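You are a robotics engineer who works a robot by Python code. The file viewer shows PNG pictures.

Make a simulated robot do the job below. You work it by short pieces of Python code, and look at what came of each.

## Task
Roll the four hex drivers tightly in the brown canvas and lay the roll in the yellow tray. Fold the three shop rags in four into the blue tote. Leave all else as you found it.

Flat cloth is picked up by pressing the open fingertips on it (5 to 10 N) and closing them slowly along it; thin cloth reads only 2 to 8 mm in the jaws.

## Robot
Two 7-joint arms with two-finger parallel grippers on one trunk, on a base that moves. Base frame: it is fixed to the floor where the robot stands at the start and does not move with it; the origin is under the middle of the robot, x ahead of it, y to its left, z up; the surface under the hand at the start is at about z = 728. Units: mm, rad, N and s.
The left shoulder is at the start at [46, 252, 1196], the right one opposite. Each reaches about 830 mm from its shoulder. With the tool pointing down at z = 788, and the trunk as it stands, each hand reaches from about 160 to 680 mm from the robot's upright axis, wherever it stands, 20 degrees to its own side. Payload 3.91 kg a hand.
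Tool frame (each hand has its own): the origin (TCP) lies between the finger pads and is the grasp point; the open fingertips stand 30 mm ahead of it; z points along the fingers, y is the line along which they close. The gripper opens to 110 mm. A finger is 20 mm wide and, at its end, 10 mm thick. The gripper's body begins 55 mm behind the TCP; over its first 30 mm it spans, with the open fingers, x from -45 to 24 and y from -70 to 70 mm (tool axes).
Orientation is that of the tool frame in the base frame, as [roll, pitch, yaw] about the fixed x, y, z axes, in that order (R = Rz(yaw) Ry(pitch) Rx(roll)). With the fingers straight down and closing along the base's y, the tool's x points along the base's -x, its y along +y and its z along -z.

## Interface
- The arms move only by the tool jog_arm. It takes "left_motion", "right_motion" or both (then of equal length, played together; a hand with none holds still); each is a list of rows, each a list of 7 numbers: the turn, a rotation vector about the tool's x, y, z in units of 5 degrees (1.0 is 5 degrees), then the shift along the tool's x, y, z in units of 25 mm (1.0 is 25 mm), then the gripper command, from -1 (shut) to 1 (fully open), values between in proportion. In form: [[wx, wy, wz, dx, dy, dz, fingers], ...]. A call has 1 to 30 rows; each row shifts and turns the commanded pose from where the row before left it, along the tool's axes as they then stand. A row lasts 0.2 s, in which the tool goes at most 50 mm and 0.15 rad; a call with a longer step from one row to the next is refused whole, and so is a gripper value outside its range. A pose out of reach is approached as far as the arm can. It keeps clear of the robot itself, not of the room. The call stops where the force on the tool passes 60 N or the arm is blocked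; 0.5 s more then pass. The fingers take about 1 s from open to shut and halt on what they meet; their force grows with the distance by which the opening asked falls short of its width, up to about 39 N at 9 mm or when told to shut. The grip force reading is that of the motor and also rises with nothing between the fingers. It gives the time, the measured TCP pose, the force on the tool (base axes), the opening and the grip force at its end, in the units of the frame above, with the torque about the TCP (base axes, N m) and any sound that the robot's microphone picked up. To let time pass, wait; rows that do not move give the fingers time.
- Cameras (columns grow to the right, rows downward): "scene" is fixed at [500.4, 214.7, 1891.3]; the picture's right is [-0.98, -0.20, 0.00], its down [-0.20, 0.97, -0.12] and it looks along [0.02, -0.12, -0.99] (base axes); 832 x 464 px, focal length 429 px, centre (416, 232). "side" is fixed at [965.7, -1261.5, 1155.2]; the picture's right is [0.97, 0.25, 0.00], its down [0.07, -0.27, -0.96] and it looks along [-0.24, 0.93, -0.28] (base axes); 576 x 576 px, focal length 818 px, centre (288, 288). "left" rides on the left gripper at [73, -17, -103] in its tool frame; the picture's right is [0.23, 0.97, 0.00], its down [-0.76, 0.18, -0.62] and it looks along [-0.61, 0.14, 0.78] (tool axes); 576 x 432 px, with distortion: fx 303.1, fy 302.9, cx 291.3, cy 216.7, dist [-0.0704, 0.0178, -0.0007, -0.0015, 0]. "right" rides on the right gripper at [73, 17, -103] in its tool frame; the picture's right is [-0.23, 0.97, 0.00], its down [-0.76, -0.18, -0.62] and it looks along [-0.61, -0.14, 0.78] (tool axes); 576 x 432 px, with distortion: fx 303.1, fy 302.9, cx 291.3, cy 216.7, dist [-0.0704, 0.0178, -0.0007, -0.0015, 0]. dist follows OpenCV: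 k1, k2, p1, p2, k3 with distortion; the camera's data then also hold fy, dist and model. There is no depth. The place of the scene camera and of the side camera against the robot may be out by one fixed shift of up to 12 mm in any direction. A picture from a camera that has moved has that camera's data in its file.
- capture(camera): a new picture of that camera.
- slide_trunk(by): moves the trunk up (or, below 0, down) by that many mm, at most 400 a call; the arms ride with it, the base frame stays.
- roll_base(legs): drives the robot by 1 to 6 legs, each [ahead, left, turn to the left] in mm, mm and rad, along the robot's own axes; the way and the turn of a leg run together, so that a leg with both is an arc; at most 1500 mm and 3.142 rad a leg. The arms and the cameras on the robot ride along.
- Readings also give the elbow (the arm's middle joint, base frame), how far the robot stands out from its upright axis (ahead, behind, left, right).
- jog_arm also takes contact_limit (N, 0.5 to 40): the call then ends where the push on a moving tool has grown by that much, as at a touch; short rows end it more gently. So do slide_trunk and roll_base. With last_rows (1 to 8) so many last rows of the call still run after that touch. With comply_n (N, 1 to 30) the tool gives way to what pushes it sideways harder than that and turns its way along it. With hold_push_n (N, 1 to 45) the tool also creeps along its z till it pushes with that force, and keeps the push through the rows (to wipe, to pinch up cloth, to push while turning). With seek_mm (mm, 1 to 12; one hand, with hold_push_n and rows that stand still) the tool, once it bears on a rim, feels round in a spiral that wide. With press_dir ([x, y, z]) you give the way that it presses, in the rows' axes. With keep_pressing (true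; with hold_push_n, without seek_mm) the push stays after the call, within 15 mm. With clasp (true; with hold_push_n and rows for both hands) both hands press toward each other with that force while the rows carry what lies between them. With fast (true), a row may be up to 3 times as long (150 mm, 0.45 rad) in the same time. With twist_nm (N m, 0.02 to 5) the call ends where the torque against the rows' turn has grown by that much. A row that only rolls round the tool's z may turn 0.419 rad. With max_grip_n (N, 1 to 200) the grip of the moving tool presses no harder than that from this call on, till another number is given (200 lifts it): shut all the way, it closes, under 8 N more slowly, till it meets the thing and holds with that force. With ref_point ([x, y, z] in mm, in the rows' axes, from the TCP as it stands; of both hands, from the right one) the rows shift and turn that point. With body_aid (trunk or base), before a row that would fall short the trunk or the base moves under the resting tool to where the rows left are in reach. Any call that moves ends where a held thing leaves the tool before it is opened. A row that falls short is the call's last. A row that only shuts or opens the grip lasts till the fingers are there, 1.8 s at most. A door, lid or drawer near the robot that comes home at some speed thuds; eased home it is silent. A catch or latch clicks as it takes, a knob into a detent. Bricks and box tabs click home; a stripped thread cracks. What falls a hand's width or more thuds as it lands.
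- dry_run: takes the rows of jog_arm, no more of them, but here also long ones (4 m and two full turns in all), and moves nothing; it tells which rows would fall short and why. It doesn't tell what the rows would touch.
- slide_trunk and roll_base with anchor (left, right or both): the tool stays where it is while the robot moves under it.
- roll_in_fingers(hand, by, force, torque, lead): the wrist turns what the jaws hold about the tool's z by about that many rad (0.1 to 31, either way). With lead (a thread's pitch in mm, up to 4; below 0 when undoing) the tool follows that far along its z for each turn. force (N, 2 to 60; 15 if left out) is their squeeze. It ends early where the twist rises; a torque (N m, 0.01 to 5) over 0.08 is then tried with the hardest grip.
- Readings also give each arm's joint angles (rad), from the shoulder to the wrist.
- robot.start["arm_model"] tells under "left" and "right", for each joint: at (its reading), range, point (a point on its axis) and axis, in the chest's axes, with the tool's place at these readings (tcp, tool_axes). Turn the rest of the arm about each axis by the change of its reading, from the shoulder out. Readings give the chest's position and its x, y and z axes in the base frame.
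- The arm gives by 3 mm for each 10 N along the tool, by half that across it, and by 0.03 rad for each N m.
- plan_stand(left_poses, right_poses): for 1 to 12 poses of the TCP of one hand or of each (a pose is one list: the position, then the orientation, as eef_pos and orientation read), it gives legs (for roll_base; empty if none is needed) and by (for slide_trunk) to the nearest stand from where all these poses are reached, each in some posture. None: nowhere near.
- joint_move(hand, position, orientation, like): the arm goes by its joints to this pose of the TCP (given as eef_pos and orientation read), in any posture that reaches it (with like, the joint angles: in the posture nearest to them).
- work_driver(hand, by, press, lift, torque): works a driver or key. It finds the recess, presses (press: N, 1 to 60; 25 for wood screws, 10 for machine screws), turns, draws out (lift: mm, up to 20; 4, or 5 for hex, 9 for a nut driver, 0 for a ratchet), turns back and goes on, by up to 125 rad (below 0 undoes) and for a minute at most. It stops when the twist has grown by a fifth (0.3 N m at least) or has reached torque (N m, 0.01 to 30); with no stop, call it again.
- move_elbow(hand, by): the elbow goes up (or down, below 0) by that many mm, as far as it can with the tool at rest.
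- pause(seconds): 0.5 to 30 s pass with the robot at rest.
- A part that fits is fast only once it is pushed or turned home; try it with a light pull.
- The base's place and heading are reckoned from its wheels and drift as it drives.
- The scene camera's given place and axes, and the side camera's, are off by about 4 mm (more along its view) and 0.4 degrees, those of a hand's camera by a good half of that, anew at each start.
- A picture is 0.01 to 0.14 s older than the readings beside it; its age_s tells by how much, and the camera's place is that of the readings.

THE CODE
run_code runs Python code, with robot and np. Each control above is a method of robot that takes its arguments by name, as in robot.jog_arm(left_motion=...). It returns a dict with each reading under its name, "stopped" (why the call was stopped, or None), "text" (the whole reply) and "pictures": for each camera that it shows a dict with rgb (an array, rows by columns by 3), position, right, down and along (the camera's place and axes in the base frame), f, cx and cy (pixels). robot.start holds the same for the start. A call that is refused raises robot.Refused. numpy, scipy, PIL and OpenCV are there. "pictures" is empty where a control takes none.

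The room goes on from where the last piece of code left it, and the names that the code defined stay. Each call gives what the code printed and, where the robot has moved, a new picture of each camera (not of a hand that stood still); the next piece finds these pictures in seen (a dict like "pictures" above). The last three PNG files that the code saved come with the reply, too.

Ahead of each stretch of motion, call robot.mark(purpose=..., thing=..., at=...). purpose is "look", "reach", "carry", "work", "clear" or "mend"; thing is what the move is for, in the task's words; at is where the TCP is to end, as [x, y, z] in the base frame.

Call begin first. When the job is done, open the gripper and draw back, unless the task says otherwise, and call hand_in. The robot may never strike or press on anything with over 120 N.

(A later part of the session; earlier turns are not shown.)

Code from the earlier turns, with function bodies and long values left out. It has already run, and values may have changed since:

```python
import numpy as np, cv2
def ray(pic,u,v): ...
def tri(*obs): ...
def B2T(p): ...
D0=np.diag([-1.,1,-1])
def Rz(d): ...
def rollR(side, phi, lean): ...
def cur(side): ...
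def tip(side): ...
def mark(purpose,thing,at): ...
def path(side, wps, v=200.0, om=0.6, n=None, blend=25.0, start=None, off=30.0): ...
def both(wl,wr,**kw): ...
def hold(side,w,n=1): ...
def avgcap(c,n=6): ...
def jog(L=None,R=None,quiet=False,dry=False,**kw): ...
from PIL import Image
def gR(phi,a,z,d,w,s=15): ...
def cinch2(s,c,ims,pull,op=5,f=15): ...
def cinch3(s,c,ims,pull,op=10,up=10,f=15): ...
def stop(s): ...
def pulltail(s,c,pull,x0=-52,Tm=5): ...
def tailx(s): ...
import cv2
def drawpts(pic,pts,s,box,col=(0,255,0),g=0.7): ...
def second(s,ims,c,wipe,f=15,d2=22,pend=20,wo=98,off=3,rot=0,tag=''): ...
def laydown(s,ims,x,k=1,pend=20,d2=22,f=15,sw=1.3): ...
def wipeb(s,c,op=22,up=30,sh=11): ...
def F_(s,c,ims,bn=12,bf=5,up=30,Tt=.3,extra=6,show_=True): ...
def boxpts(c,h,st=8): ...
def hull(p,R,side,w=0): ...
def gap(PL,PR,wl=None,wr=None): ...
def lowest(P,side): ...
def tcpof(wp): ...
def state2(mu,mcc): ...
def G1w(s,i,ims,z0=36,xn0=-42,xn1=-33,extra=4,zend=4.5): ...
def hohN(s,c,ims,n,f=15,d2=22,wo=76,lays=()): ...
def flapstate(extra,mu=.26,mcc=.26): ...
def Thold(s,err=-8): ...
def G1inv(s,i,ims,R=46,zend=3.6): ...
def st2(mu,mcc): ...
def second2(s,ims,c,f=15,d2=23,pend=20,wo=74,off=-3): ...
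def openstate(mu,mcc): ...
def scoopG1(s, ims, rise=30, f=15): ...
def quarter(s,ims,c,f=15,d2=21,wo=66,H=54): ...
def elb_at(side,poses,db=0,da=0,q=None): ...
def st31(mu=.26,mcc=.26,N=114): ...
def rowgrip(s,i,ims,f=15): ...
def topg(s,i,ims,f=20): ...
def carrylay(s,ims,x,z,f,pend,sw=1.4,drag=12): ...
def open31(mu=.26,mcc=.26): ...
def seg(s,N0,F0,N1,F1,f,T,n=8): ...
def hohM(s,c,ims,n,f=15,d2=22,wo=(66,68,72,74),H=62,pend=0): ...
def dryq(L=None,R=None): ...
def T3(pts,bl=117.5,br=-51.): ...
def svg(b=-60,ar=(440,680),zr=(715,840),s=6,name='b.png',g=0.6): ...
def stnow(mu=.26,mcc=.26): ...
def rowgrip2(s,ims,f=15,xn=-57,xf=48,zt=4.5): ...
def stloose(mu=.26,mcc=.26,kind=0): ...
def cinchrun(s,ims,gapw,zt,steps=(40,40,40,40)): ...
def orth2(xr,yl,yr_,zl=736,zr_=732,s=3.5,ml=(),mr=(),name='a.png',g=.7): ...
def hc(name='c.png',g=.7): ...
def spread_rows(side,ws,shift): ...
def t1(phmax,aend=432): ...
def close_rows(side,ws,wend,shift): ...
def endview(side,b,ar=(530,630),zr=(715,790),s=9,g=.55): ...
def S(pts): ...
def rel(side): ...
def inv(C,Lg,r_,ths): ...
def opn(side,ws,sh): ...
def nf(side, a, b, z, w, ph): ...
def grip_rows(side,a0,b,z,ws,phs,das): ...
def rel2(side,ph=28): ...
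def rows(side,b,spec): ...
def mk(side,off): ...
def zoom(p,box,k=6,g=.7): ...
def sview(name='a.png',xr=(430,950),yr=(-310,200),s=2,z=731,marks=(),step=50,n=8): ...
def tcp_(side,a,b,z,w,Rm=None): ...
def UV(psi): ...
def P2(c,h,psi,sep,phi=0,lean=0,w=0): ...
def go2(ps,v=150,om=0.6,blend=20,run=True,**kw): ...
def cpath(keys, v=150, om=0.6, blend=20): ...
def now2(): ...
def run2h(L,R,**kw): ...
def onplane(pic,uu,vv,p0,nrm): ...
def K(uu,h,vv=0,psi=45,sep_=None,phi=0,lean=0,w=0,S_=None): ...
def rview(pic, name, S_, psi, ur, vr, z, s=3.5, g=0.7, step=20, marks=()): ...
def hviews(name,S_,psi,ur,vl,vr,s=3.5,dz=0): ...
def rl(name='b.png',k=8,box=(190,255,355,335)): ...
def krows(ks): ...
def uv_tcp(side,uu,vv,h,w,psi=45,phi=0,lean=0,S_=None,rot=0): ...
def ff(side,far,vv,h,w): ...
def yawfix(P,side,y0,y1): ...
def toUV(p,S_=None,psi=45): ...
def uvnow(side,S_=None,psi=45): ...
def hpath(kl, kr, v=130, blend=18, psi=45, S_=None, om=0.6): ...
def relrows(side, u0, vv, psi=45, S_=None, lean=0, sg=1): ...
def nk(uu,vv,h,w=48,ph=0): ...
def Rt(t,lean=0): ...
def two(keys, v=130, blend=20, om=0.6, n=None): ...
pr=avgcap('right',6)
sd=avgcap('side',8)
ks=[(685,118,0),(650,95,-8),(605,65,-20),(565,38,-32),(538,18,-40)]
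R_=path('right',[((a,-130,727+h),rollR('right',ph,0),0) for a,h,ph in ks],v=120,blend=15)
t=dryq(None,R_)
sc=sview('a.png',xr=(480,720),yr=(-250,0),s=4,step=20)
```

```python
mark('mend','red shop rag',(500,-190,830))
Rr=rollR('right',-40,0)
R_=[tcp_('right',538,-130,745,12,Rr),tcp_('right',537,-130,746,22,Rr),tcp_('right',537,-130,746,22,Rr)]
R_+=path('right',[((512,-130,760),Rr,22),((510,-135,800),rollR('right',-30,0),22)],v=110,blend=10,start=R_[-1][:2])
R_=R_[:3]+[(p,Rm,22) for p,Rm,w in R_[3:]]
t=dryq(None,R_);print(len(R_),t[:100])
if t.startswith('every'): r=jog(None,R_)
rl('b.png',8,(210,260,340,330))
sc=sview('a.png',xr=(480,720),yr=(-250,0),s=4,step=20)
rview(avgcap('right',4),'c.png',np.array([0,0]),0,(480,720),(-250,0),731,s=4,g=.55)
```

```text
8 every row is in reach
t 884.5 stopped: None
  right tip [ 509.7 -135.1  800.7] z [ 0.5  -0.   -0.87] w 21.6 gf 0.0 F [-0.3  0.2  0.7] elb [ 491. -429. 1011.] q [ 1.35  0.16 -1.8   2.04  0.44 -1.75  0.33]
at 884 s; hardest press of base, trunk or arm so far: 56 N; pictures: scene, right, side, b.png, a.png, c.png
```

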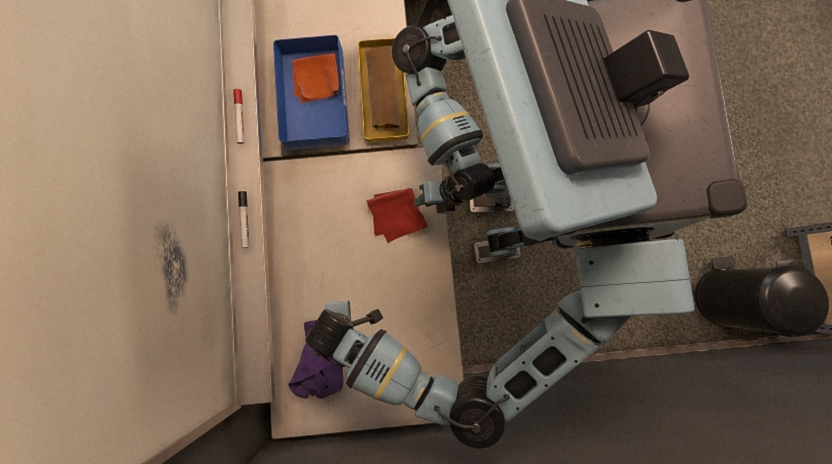

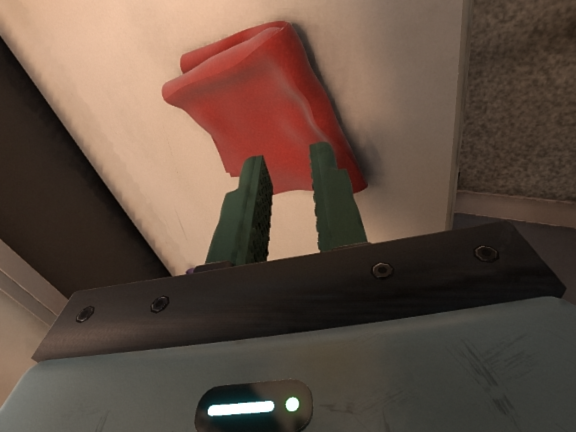

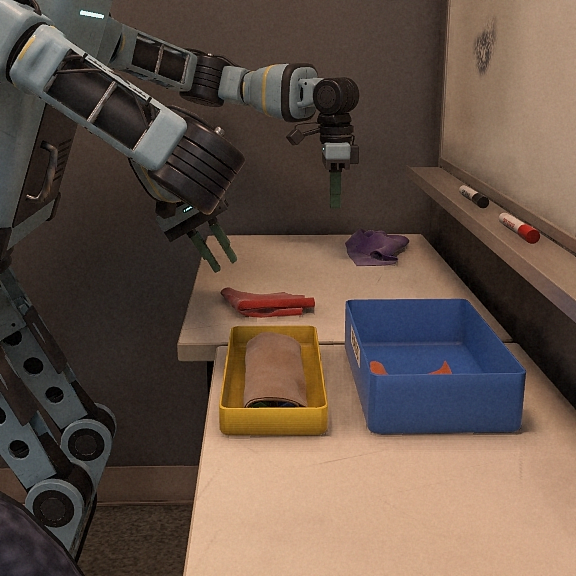

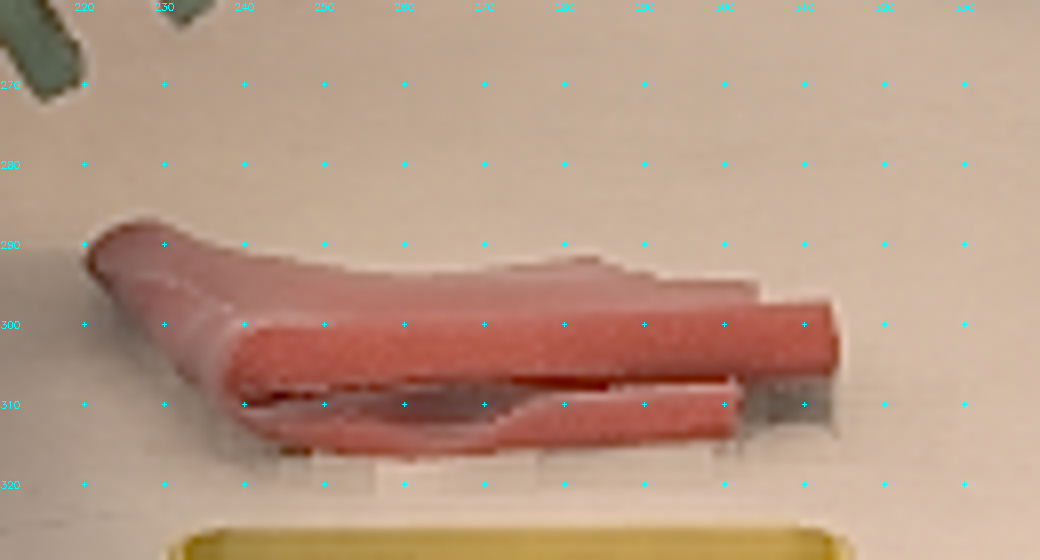

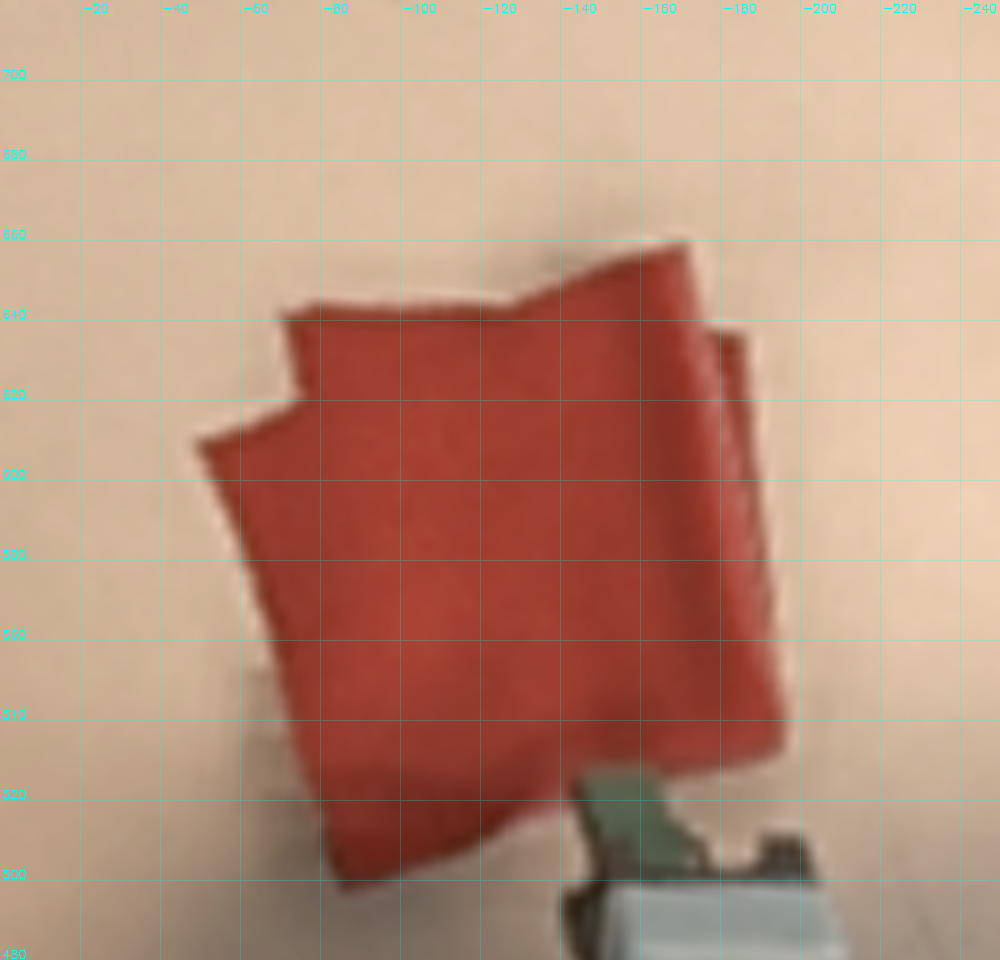

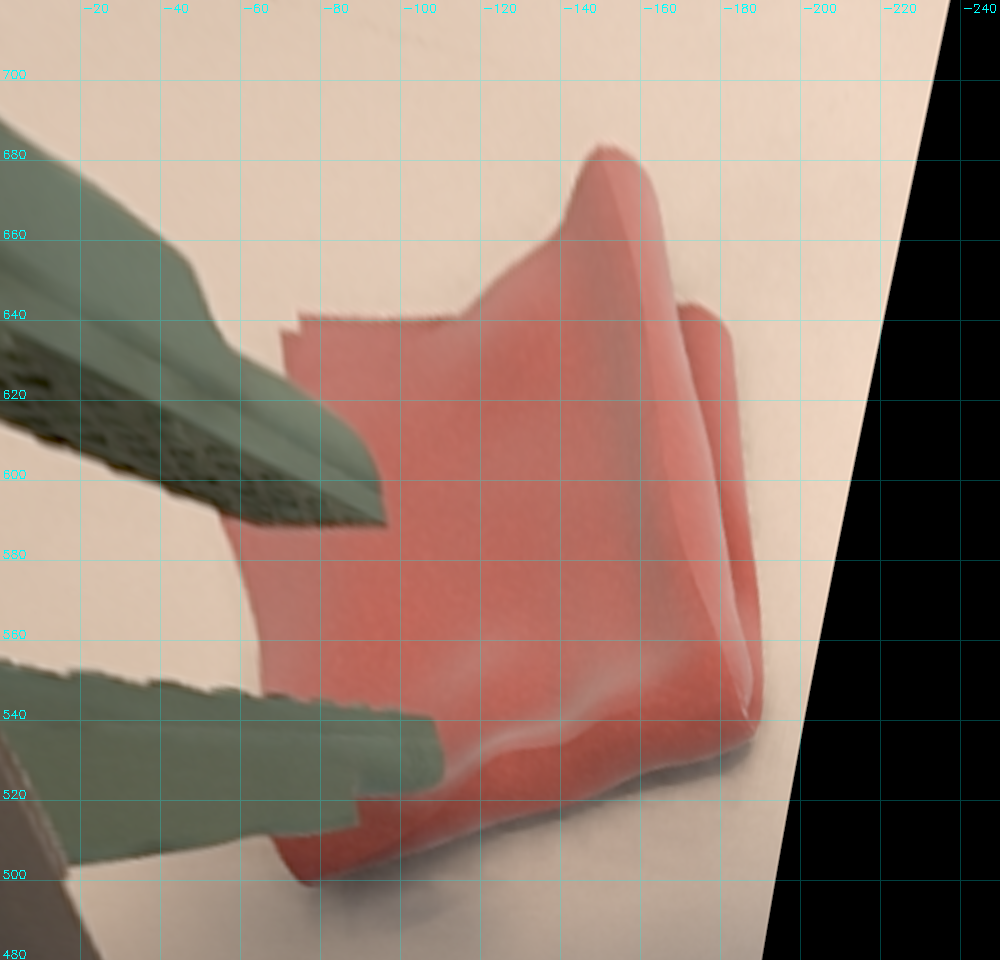

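```python
mark('mend','red shop rag',(584,-187,795))
RLy=Rz(18)@rollR('left',0,0);RRy=Rz(2)@rollR('right',0,0)
wl=[((660,60,820),Rz(-40)@D0,0),((605,-40,775),RLy,0),((603,-48,755),RLy,0)]
wr=[((560,-180,795),rollR('right',-8,0),70),((584,-188,765),RRy,76)]
L_,R_=both(wl,wr,v=170,om=0.65,blend=15)
r=run2h(L_,R_)
A=rview(avgcap('left',6),None,np.array([0,0]),0,(480,680),(-130,0),735,s=4,g=.55)
B=rview(avgcap('right',6),None,np.array([0,0]),0,(480,680),(-240,-110),729,s=4,g=.55)
Image.fromarray(np.hstack([A,B])).save('a.png')
```

```text
12 every row is in reach gap 35.0
t 887.3 stopped: None
  left tip [602.9 -47.6 755.1] z [-0.    0.01 -1.  ] w 0.0 gf 28.4 F [0.6 1.  0.4] elb [ 477.  226. 1036.] q [ 1.36  0.48 -1.52  1.68  1.05 -1.43 -0.03]
  right tip [ 583.8 -187.6  764.8] z [ 0.    0.01 -1.  ] w 74.6 gf 0.1 F [-0.   0.3  0.6] elb [ 495. -481. 1032.] q [ 1.38  0.32 -1.55  1.66  1.05 -1.46 -0.24]
at 887 s; hardest press of base, trunk or arm so far: 56 N; pictures: scene, right, left, side, a.png
```

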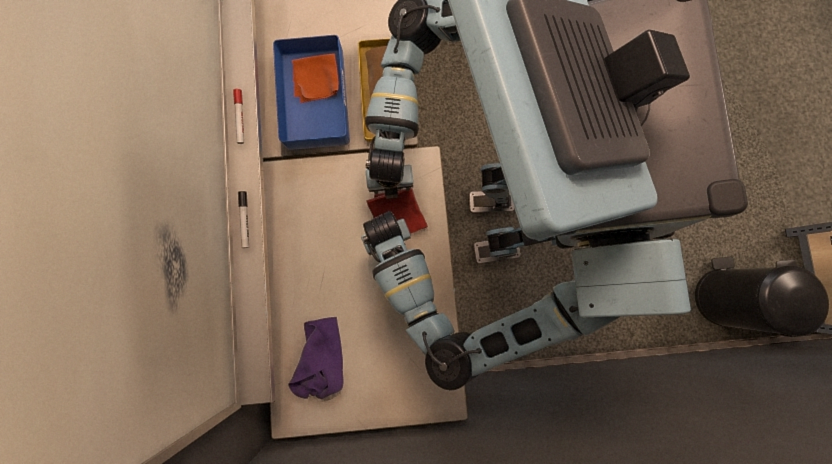

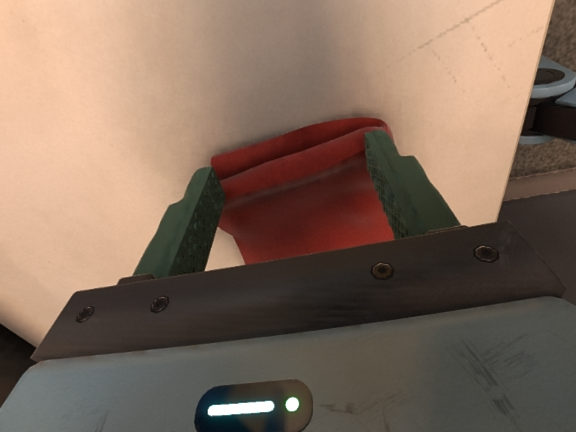

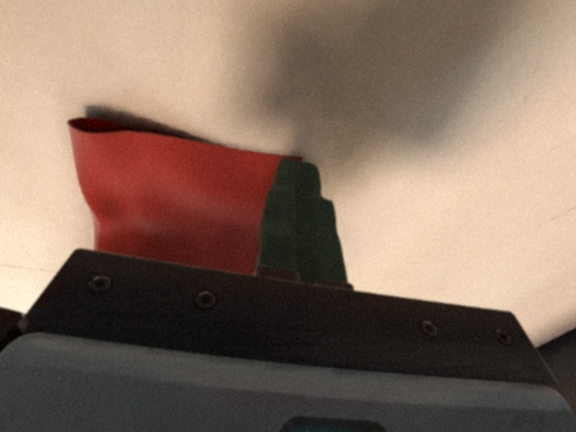

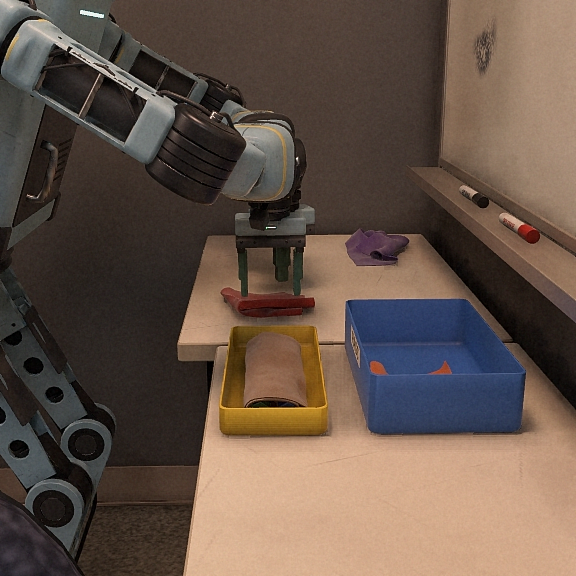

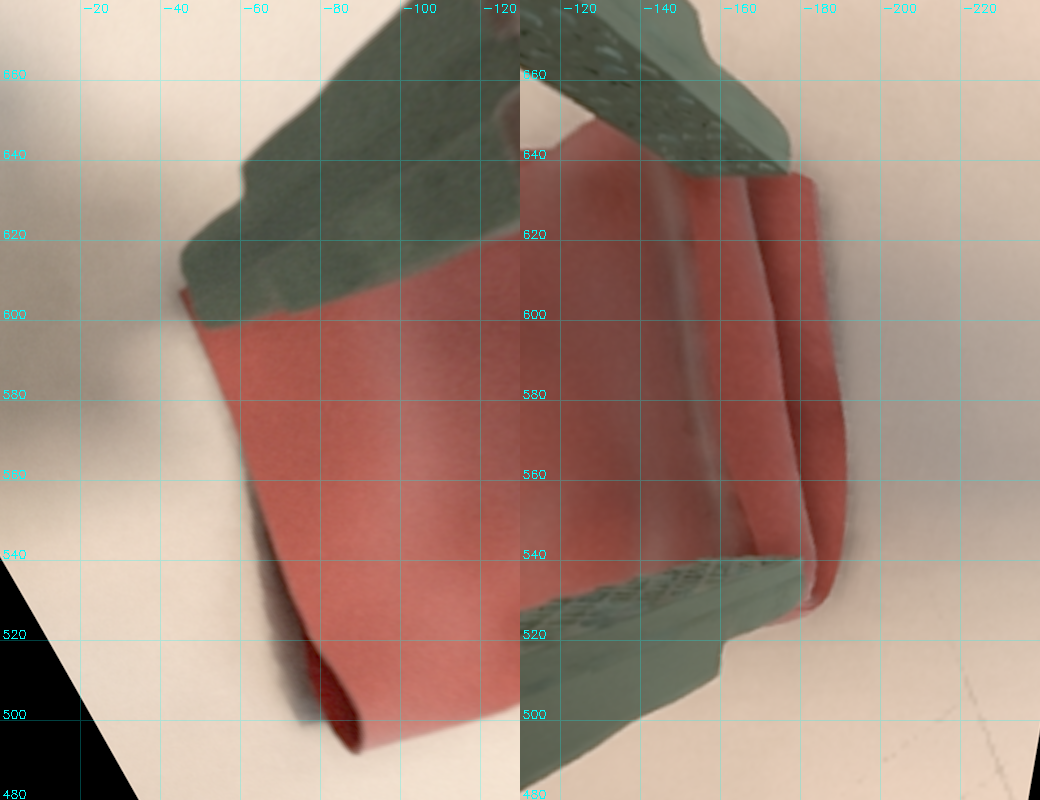

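```python
mark('mend','red shop rag',(586,-184,760))
RRp=Rz(-5)@rollR('right',1.3,0)
R_=path('right',[((586,-187,748),RRp,71),((586,-184,738),RRp,71),((586,-183.5,733),RRp,71)],v=50,blend=4)
L_=path('left',[((599,-50,739),RLy,0)],n=len(R_))
r=run2h(L_,R_)
r=jog(None,hold('right',71,5),hold_push_n=8,keep_pressing=True)
Image.fromarray(zoom(avgcap('right',6),(150,60,470,280),3,.5)).save('a.png')
rl('b.png',8,(210,260,340,330))
```

```text
5 every row is in reach gap 26.0
t 888.9 stopped: None
  left tip [598.8 -50.3 738.9] z [-0. -0. -1.] w 0.0 gf 28.1 F [0.1 0.8 0.7] elb [ 473.  223. 1027.] q [ 1.33  0.47 -1.53  1.66  1.03 -1.4  -0.03]
  right tip [ 586.  -184.2  732.4] z [-0.02 -0.   -1.  ] w 70.7 gf 0.0 F [0. 0. 1.] elb [ 487. -467. 1015.] q [ 1.33  0.28 -1.55  1.54  1.03 -1.43 -0.19]
t 890.1 stopped: None
  right tip [ 586.1 -183.5  728.6] z [-0.02 -0.   -1.  ] w 70.7 gf 0.1 F [-0.6 -1.   7.7] elb [ 486. -466. 1014.] q [ 1.32  0.27 -1.56  1.53  1.02 -1.42 -0.19]
at 890 s; hardest press of base, trunk or arm so far: 56 N; pictures: scene, right, left, side, a.png, b.png
```

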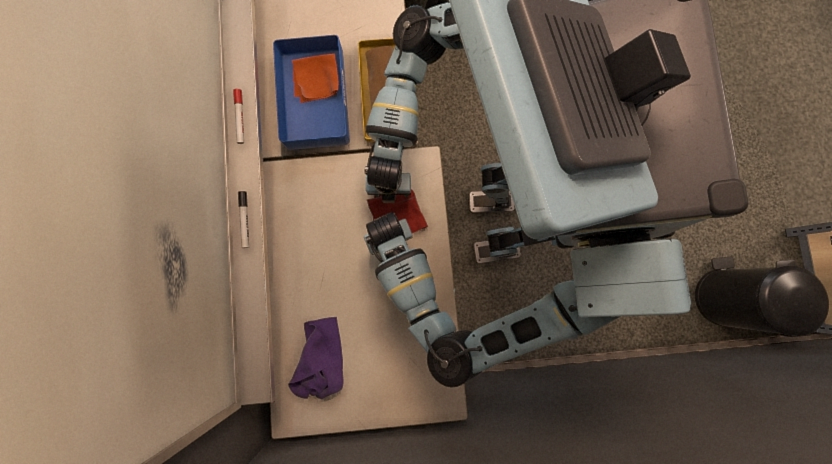

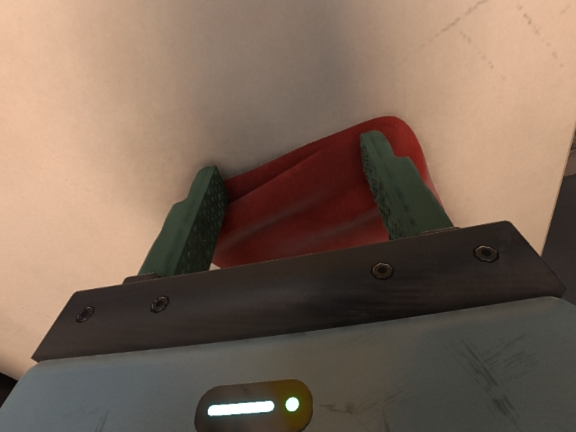

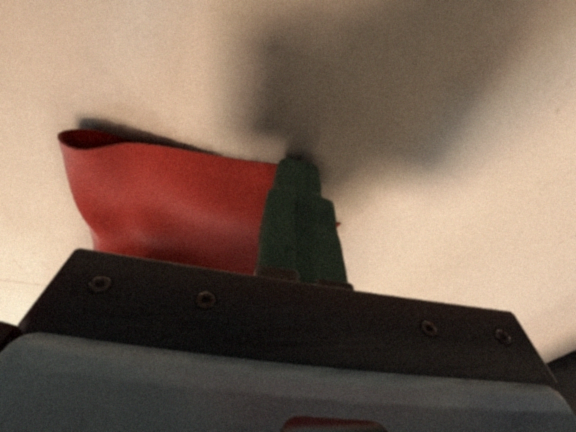

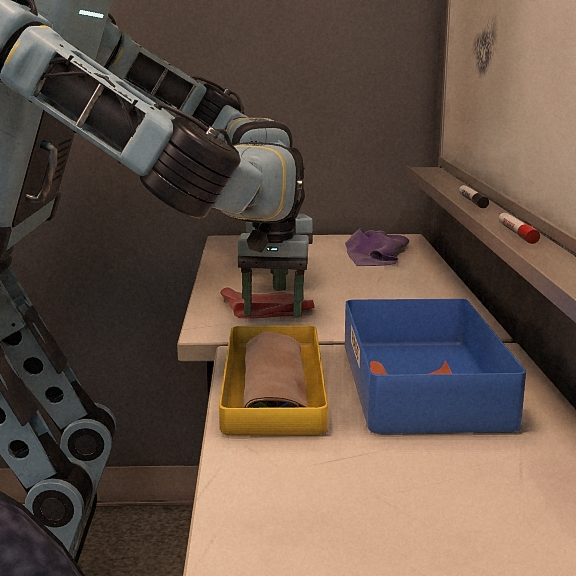

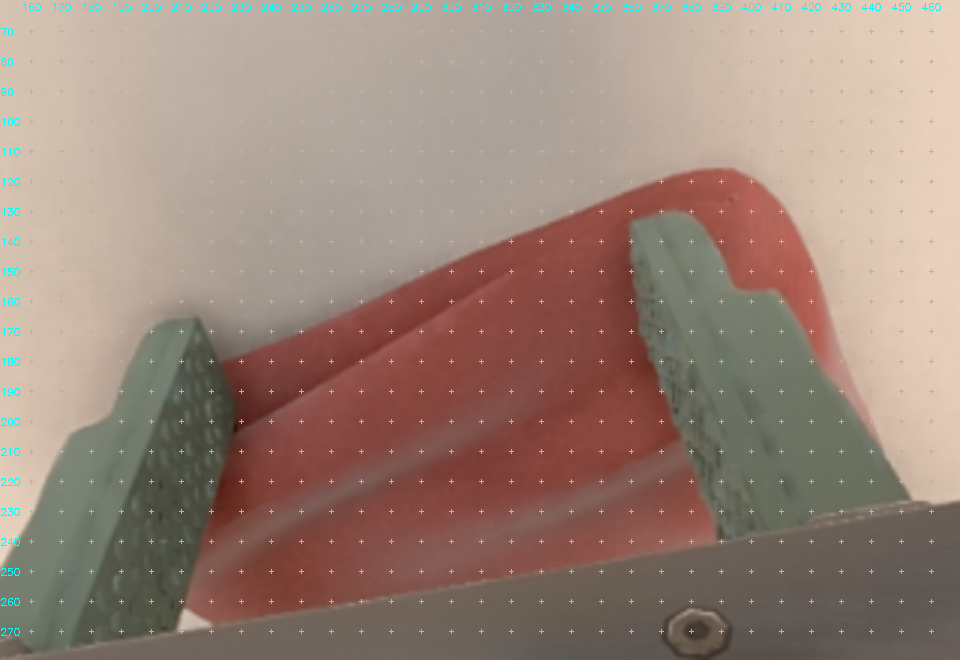

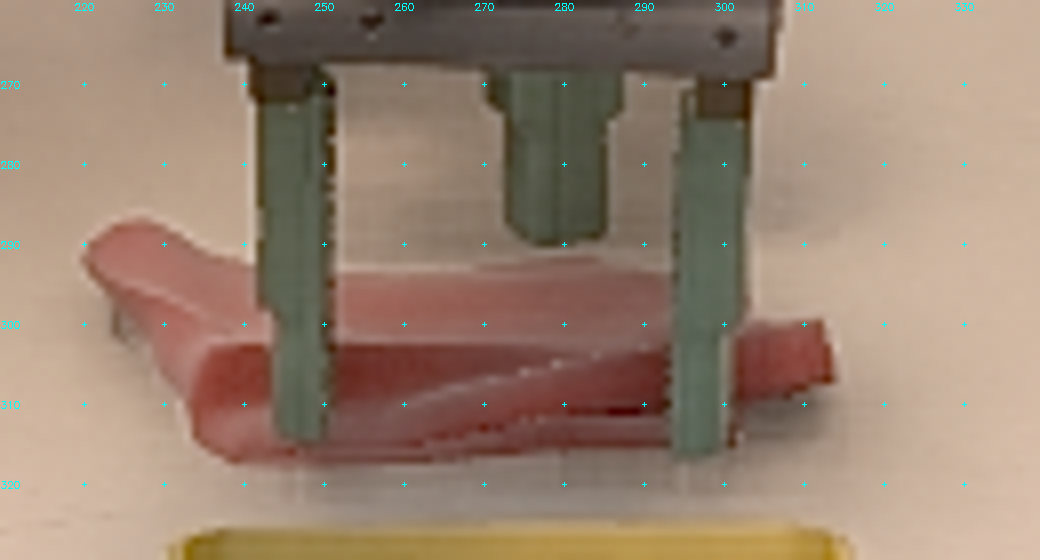

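```python
piv=np.array([548,-178,0.]);p=tip('left');p[2]=736
mark('mend','red shop rag',(629,-66,764))
def arcrow(th):
    Q=Rz(th);return (piv+Q@(p-piv)-30*(Q@RLy)[:,2],Q@RLy,0)
r=jog([arcrow(0)]*5,hold_push_n=3.5,quiet=True)
p=tip('left');print(p,B2T(r['left_ft_force']))
L_=[arcrow(t) for t in np.linspace(0,-14,9)]
r=jog(L_,hold_push_n=3.5)
rl('b.png',8,(210,260,340,330))
A=rview(avgcap('left',6),'a.png',np.array([0,0]),0,(480,680),(-160,0),735,s=4,g=.55)
```

```text
[598.93277588 -50.05338247 733.70027805] [0.85239437 0.79587928 3.3       ]
t 893.7 stopped: None
  left tip [627.5 -66.1 733.7] z [-0.  0. -1.] w 0.0 gf 28.5 F [1.1 0.6 3. ] elb [ 487.  196. 1032.] q [ 1.37  0.38 -1.55  1.5   1.07 -1.36 -0.34]
at 894 s; hardest press of base, trunk or arm so far: 56 N; pictures: scene, left, side, b.png, a.png
```

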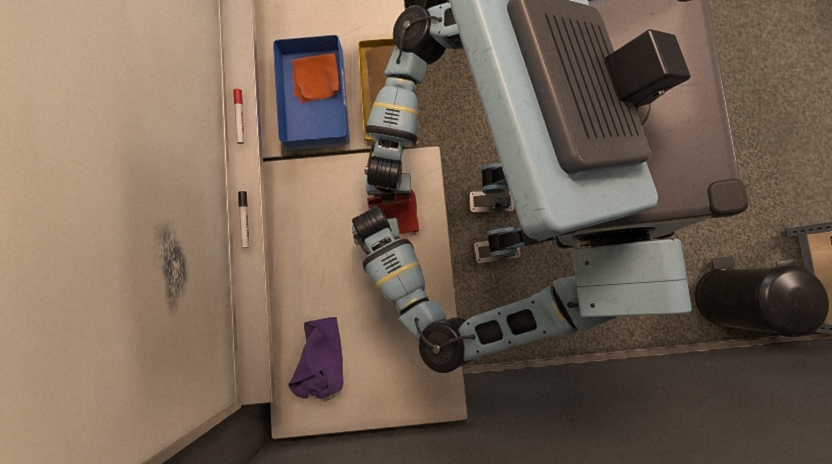

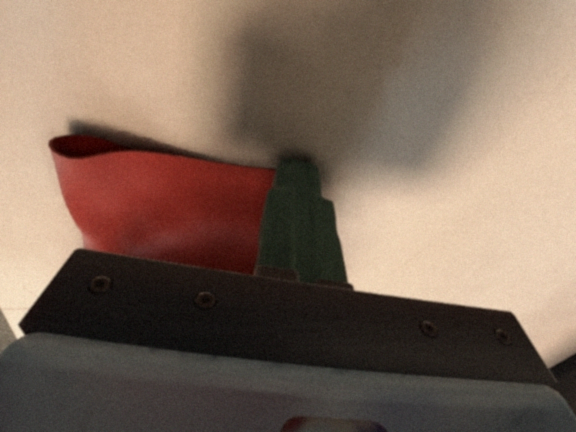

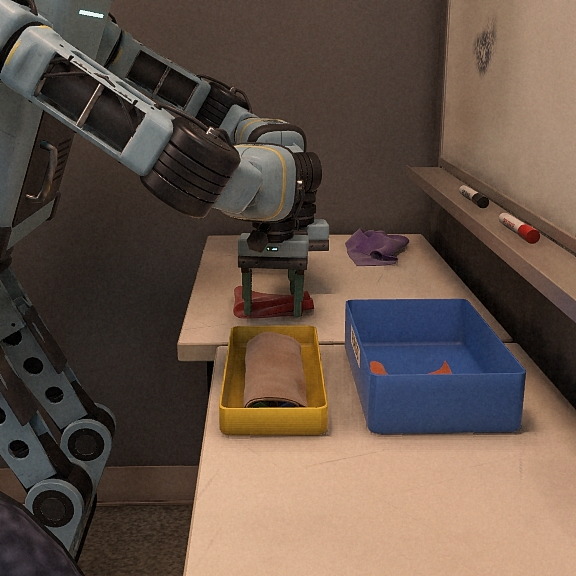

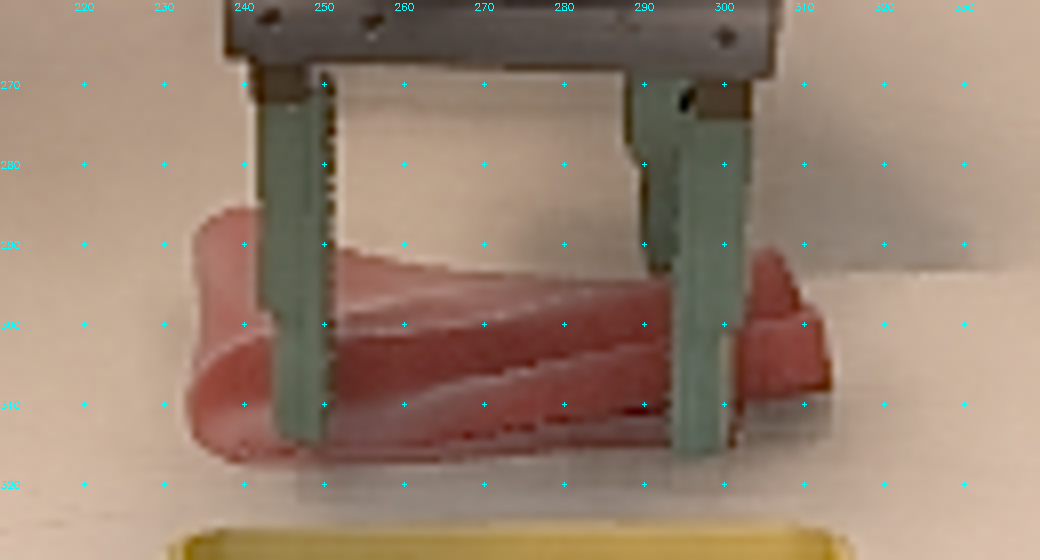

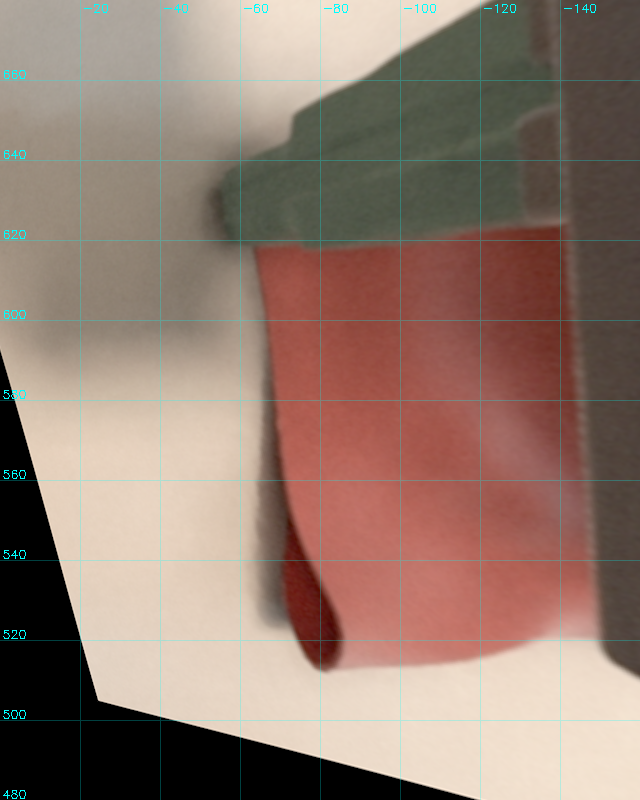

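```python
mark('mend','red shop rag',(560,-215,815))
R_=path('right',[((586,-186,745),RRp,71),((580,-200,770),RRp,71),((545,-205,805),rollR('right',-15,0),44)],v=110,blend=10)
pl_=tip('left')
L_=hold('left',0,3)+path('left',[(pl_+[0,2,25],cur('left')[1],0),((660,40,810),Rz(-50)@D0,0),((715,120,830),Rz(-25)@D0,0)],v=170,blend=15)
R_=R_+[R_[-1]]*(len(L_)-len(R_))
r=run2h(L_,R_)
rl('b.png',8,(210,260,340,330))
sc=sview('a.png',xr=(480,720),yr=(-250,0),s=4,step=20)
rview(avgcap('right',4),'c.png',np.array([0,0]),0,(480,720),(-250,0),731,s=4,g=.55)
```

```text
14 every row is in reach gap 24.0
t 897.1 stopped: None
  left tip [715.3 120.2 829.7] z [ 0. -0. -1.] w 0.0 gf 28.6 F [0.6 0.6 0.3] elb [ 461.  293. 1082.] q [ 1.45  0.7  -1.28  1.43  1.23 -1.5   0.25]
  right tip [ 544.6 -205.8  801.8] z [ 0.26  0.01 -0.97] w 43.7 gf 0.1 F [-0.2  0.6  0.3] elb [ 484. -515. 1032.] q [ 1.37  0.43 -1.61  2.05  0.75 -1.58  0.06]
at 897 s; hardest press of base, trunk or arm so far: 56 N; pictures: scene, right, left, side, b.png, a.png, c.png
```

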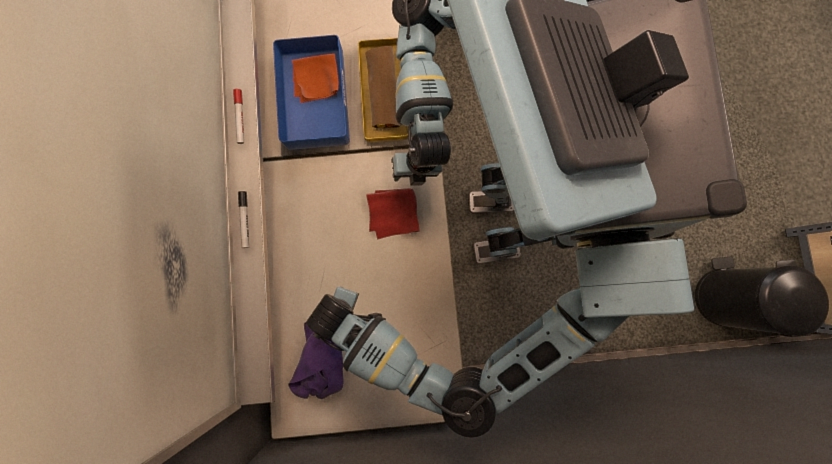

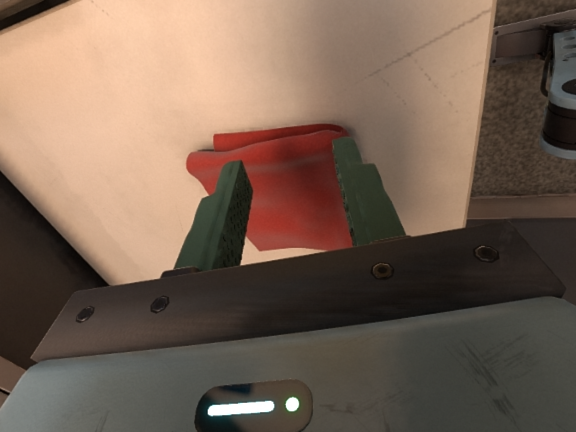

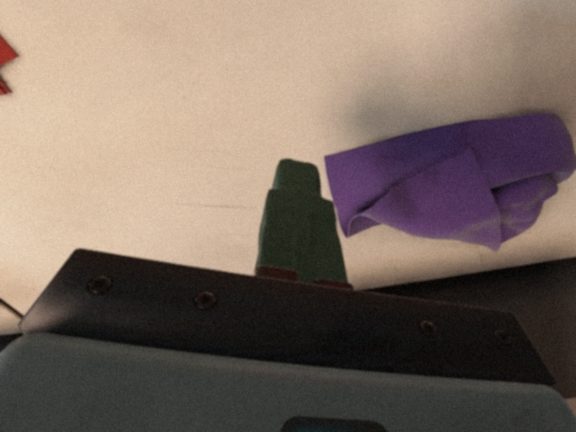

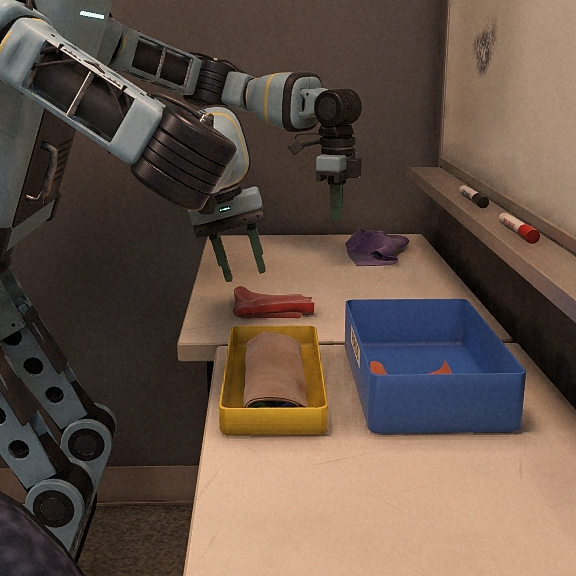

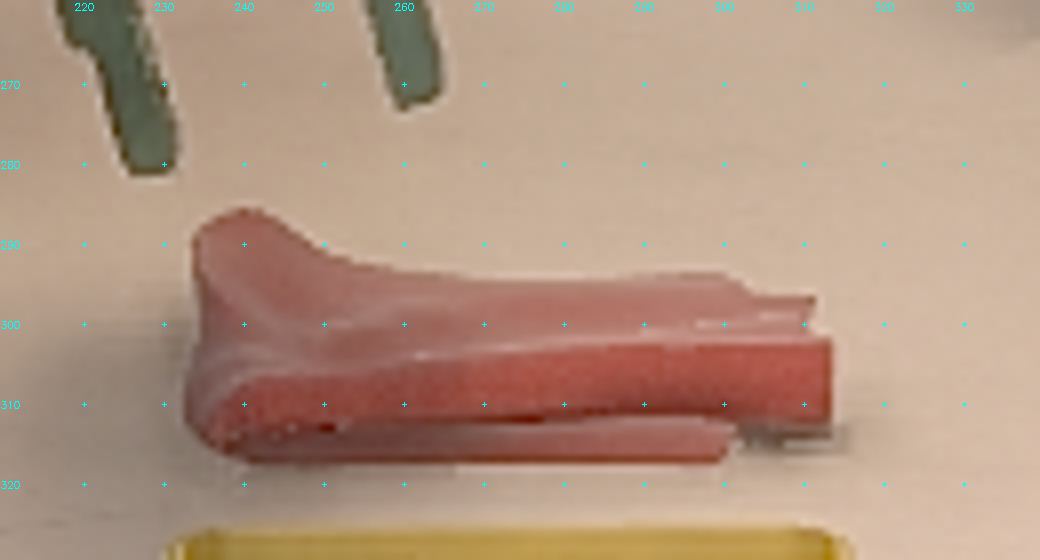

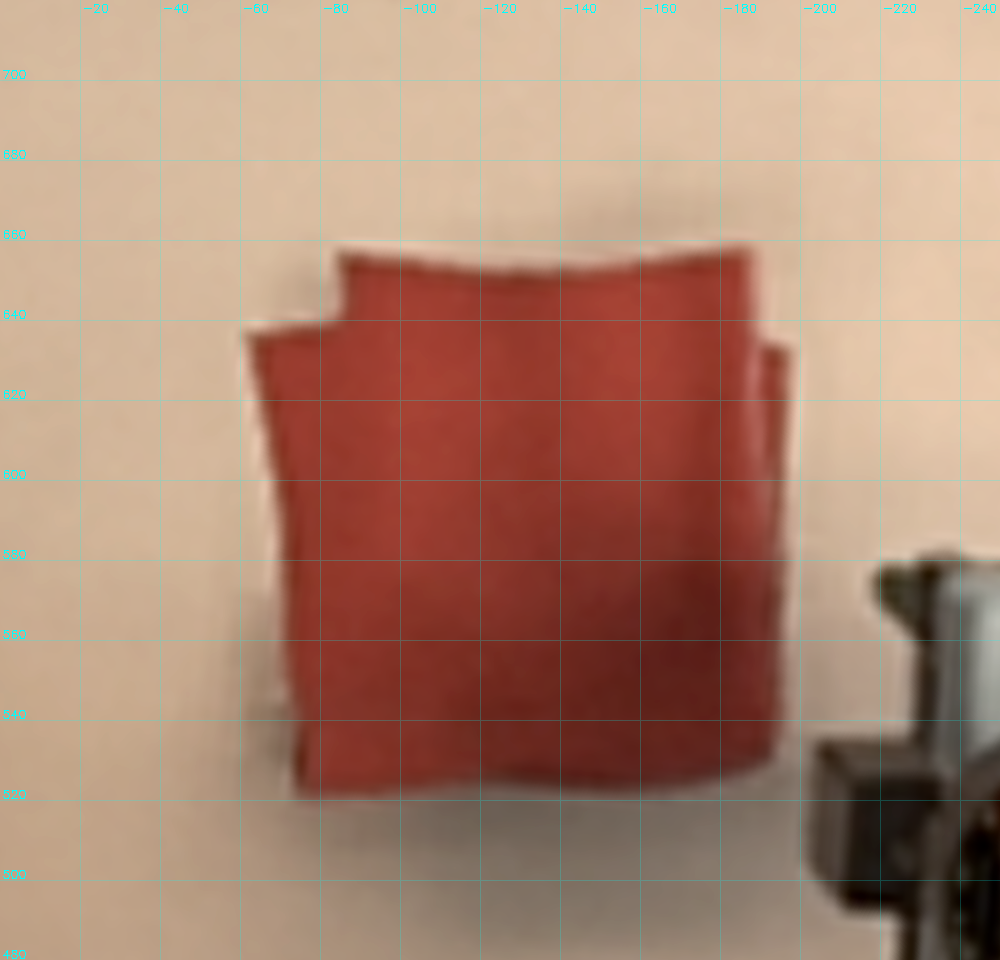

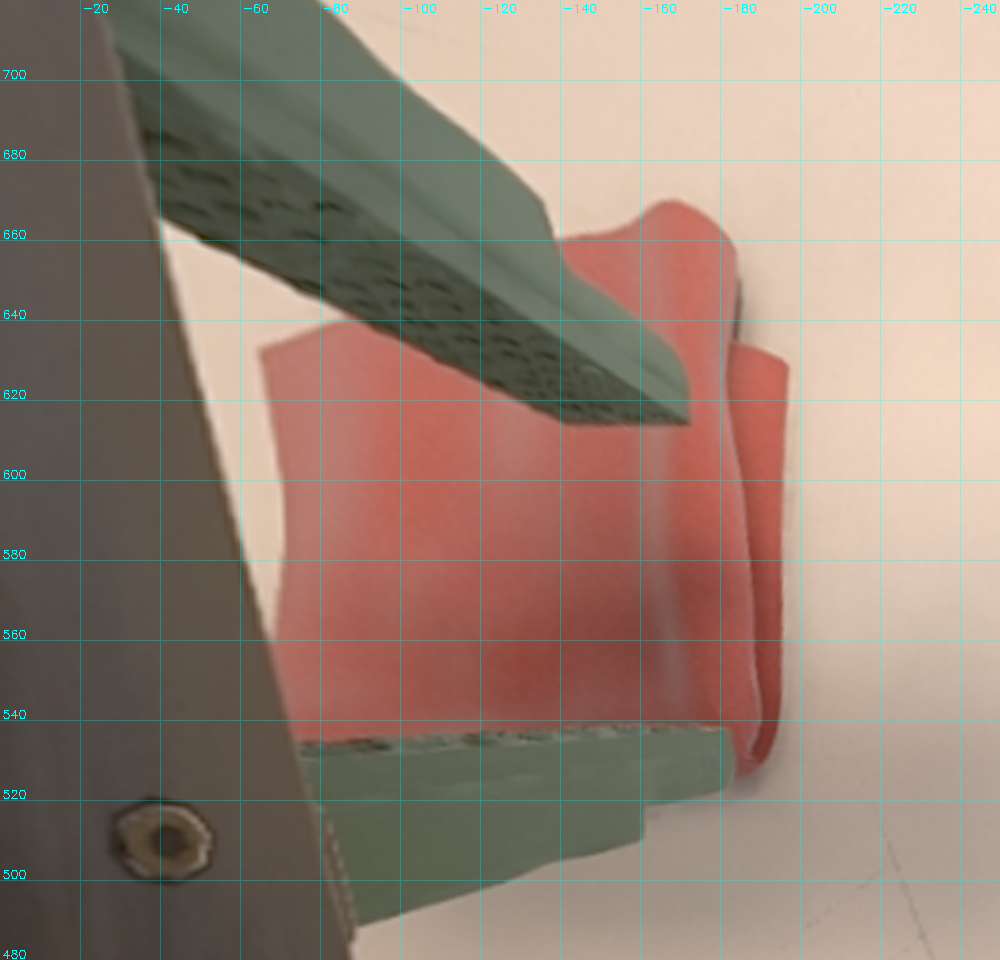

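```python
def enh(im,sig=12,k=4):
    g=im.astype(np.float32)[...,0];b=cv2.GaussianBlur(g,(0,0),sig);return np.clip(128+k*(g-b),0,255).astype(np.uint8)
pr=avgcap('right',24);sd=avgcap('side',24);sc=avgcap('scene',24)
z=np.array(Image.fromarray(np.clip(pr['rgb'][110:260,175:365],0,255).astype(np.uint8)).resize((950,750),Image.BICUBIC))
Image.fromarray(enh(z,10,10)).save('a.png')
z=np.array(Image.fromarray(np.clip(sd['rgb'][278:325,225:322],0,255).astype(np.uint8)).resize((1164,564),Image.BICUBIC))
Image.fromarray(enh(z,20,6)).save('b.png')
for nm,px,b in (('loop top',(240,286),-72),('apex',(233.5,290),-72),('TL',(301,294),-62),('BL',(311.5,297),-84),('TR',(313,307),-182),('BR',(300,316),-197)):
    o,d=ray(sd,*px);print(nm,(o+d*(b-o[1])/d[1]).round(1))
```

```text
loop top [525.4 -72.  745.5]
apex [513.7 -72.  738.1]
TL [635.1 -62.  726.8]
BL [653.  -84.  727.8]
TR [ 650.6 -182.   740.4]
BR [ 628.4 -197.   729.7]
at 897 s; hardest press of base, trunk or arm so far: 56 N; pictures: a.png, b.png
```

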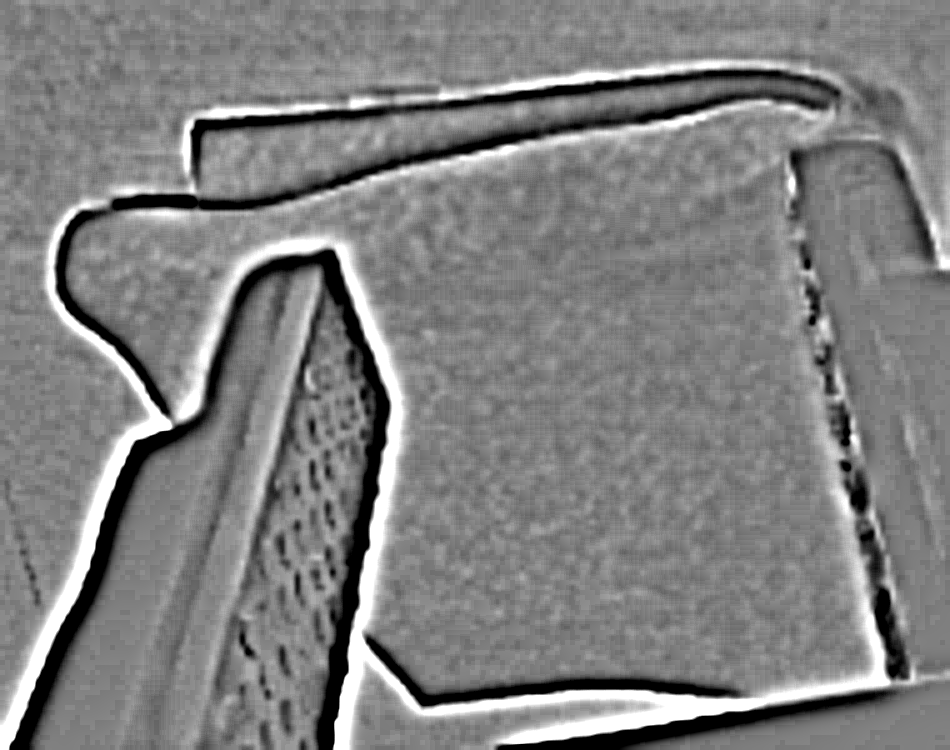

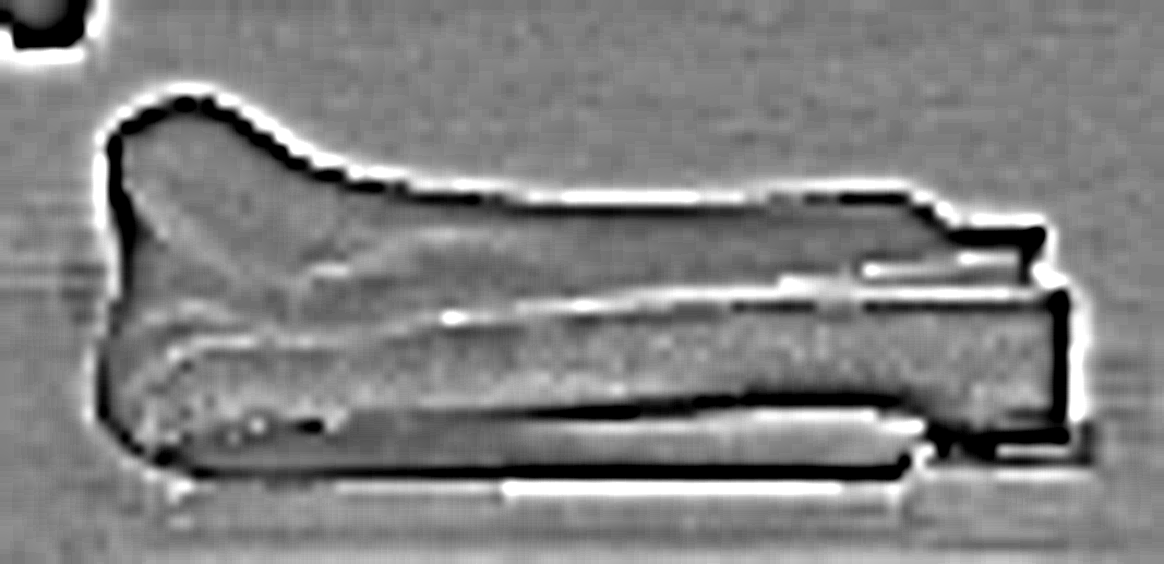

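```python
mark('reach','red shop rag',(538,-132,768))
RRq=rollR('right',-2.5,0)
R_=path('right',[((538,-140,768),RRq,40),((538,-132,742),RRq,40)],v=110,blend=10)
t=dryq(None,R_);print(len(R_),t[:100])
if t.startswith('every'): r=jog(None,R_)
rl('b.png',8,(210,260,340,330))
rview(avgcap('right',4),'c.png',np.array([0,0]),0,(480,680),(-220,-40),731,s=5,g=.55,step=10)
```

```text
6 every row is in reach
t 898.6 stopped: None
  right tip [ 538.  -131.8  740.6] z [ 0.05 -0.01 -1.  ] w 40.8 gf 0.1 F [-0.2  0.5  0.4] elb [ 485. -433. 1004.] q [ 1.3   0.17 -1.61  1.65  0.9  -1.49 -0.06]
at 899 s; hardest press of base, trunk or arm so far: 56 N; pictures: scene, right, side, b.png, c.png
```

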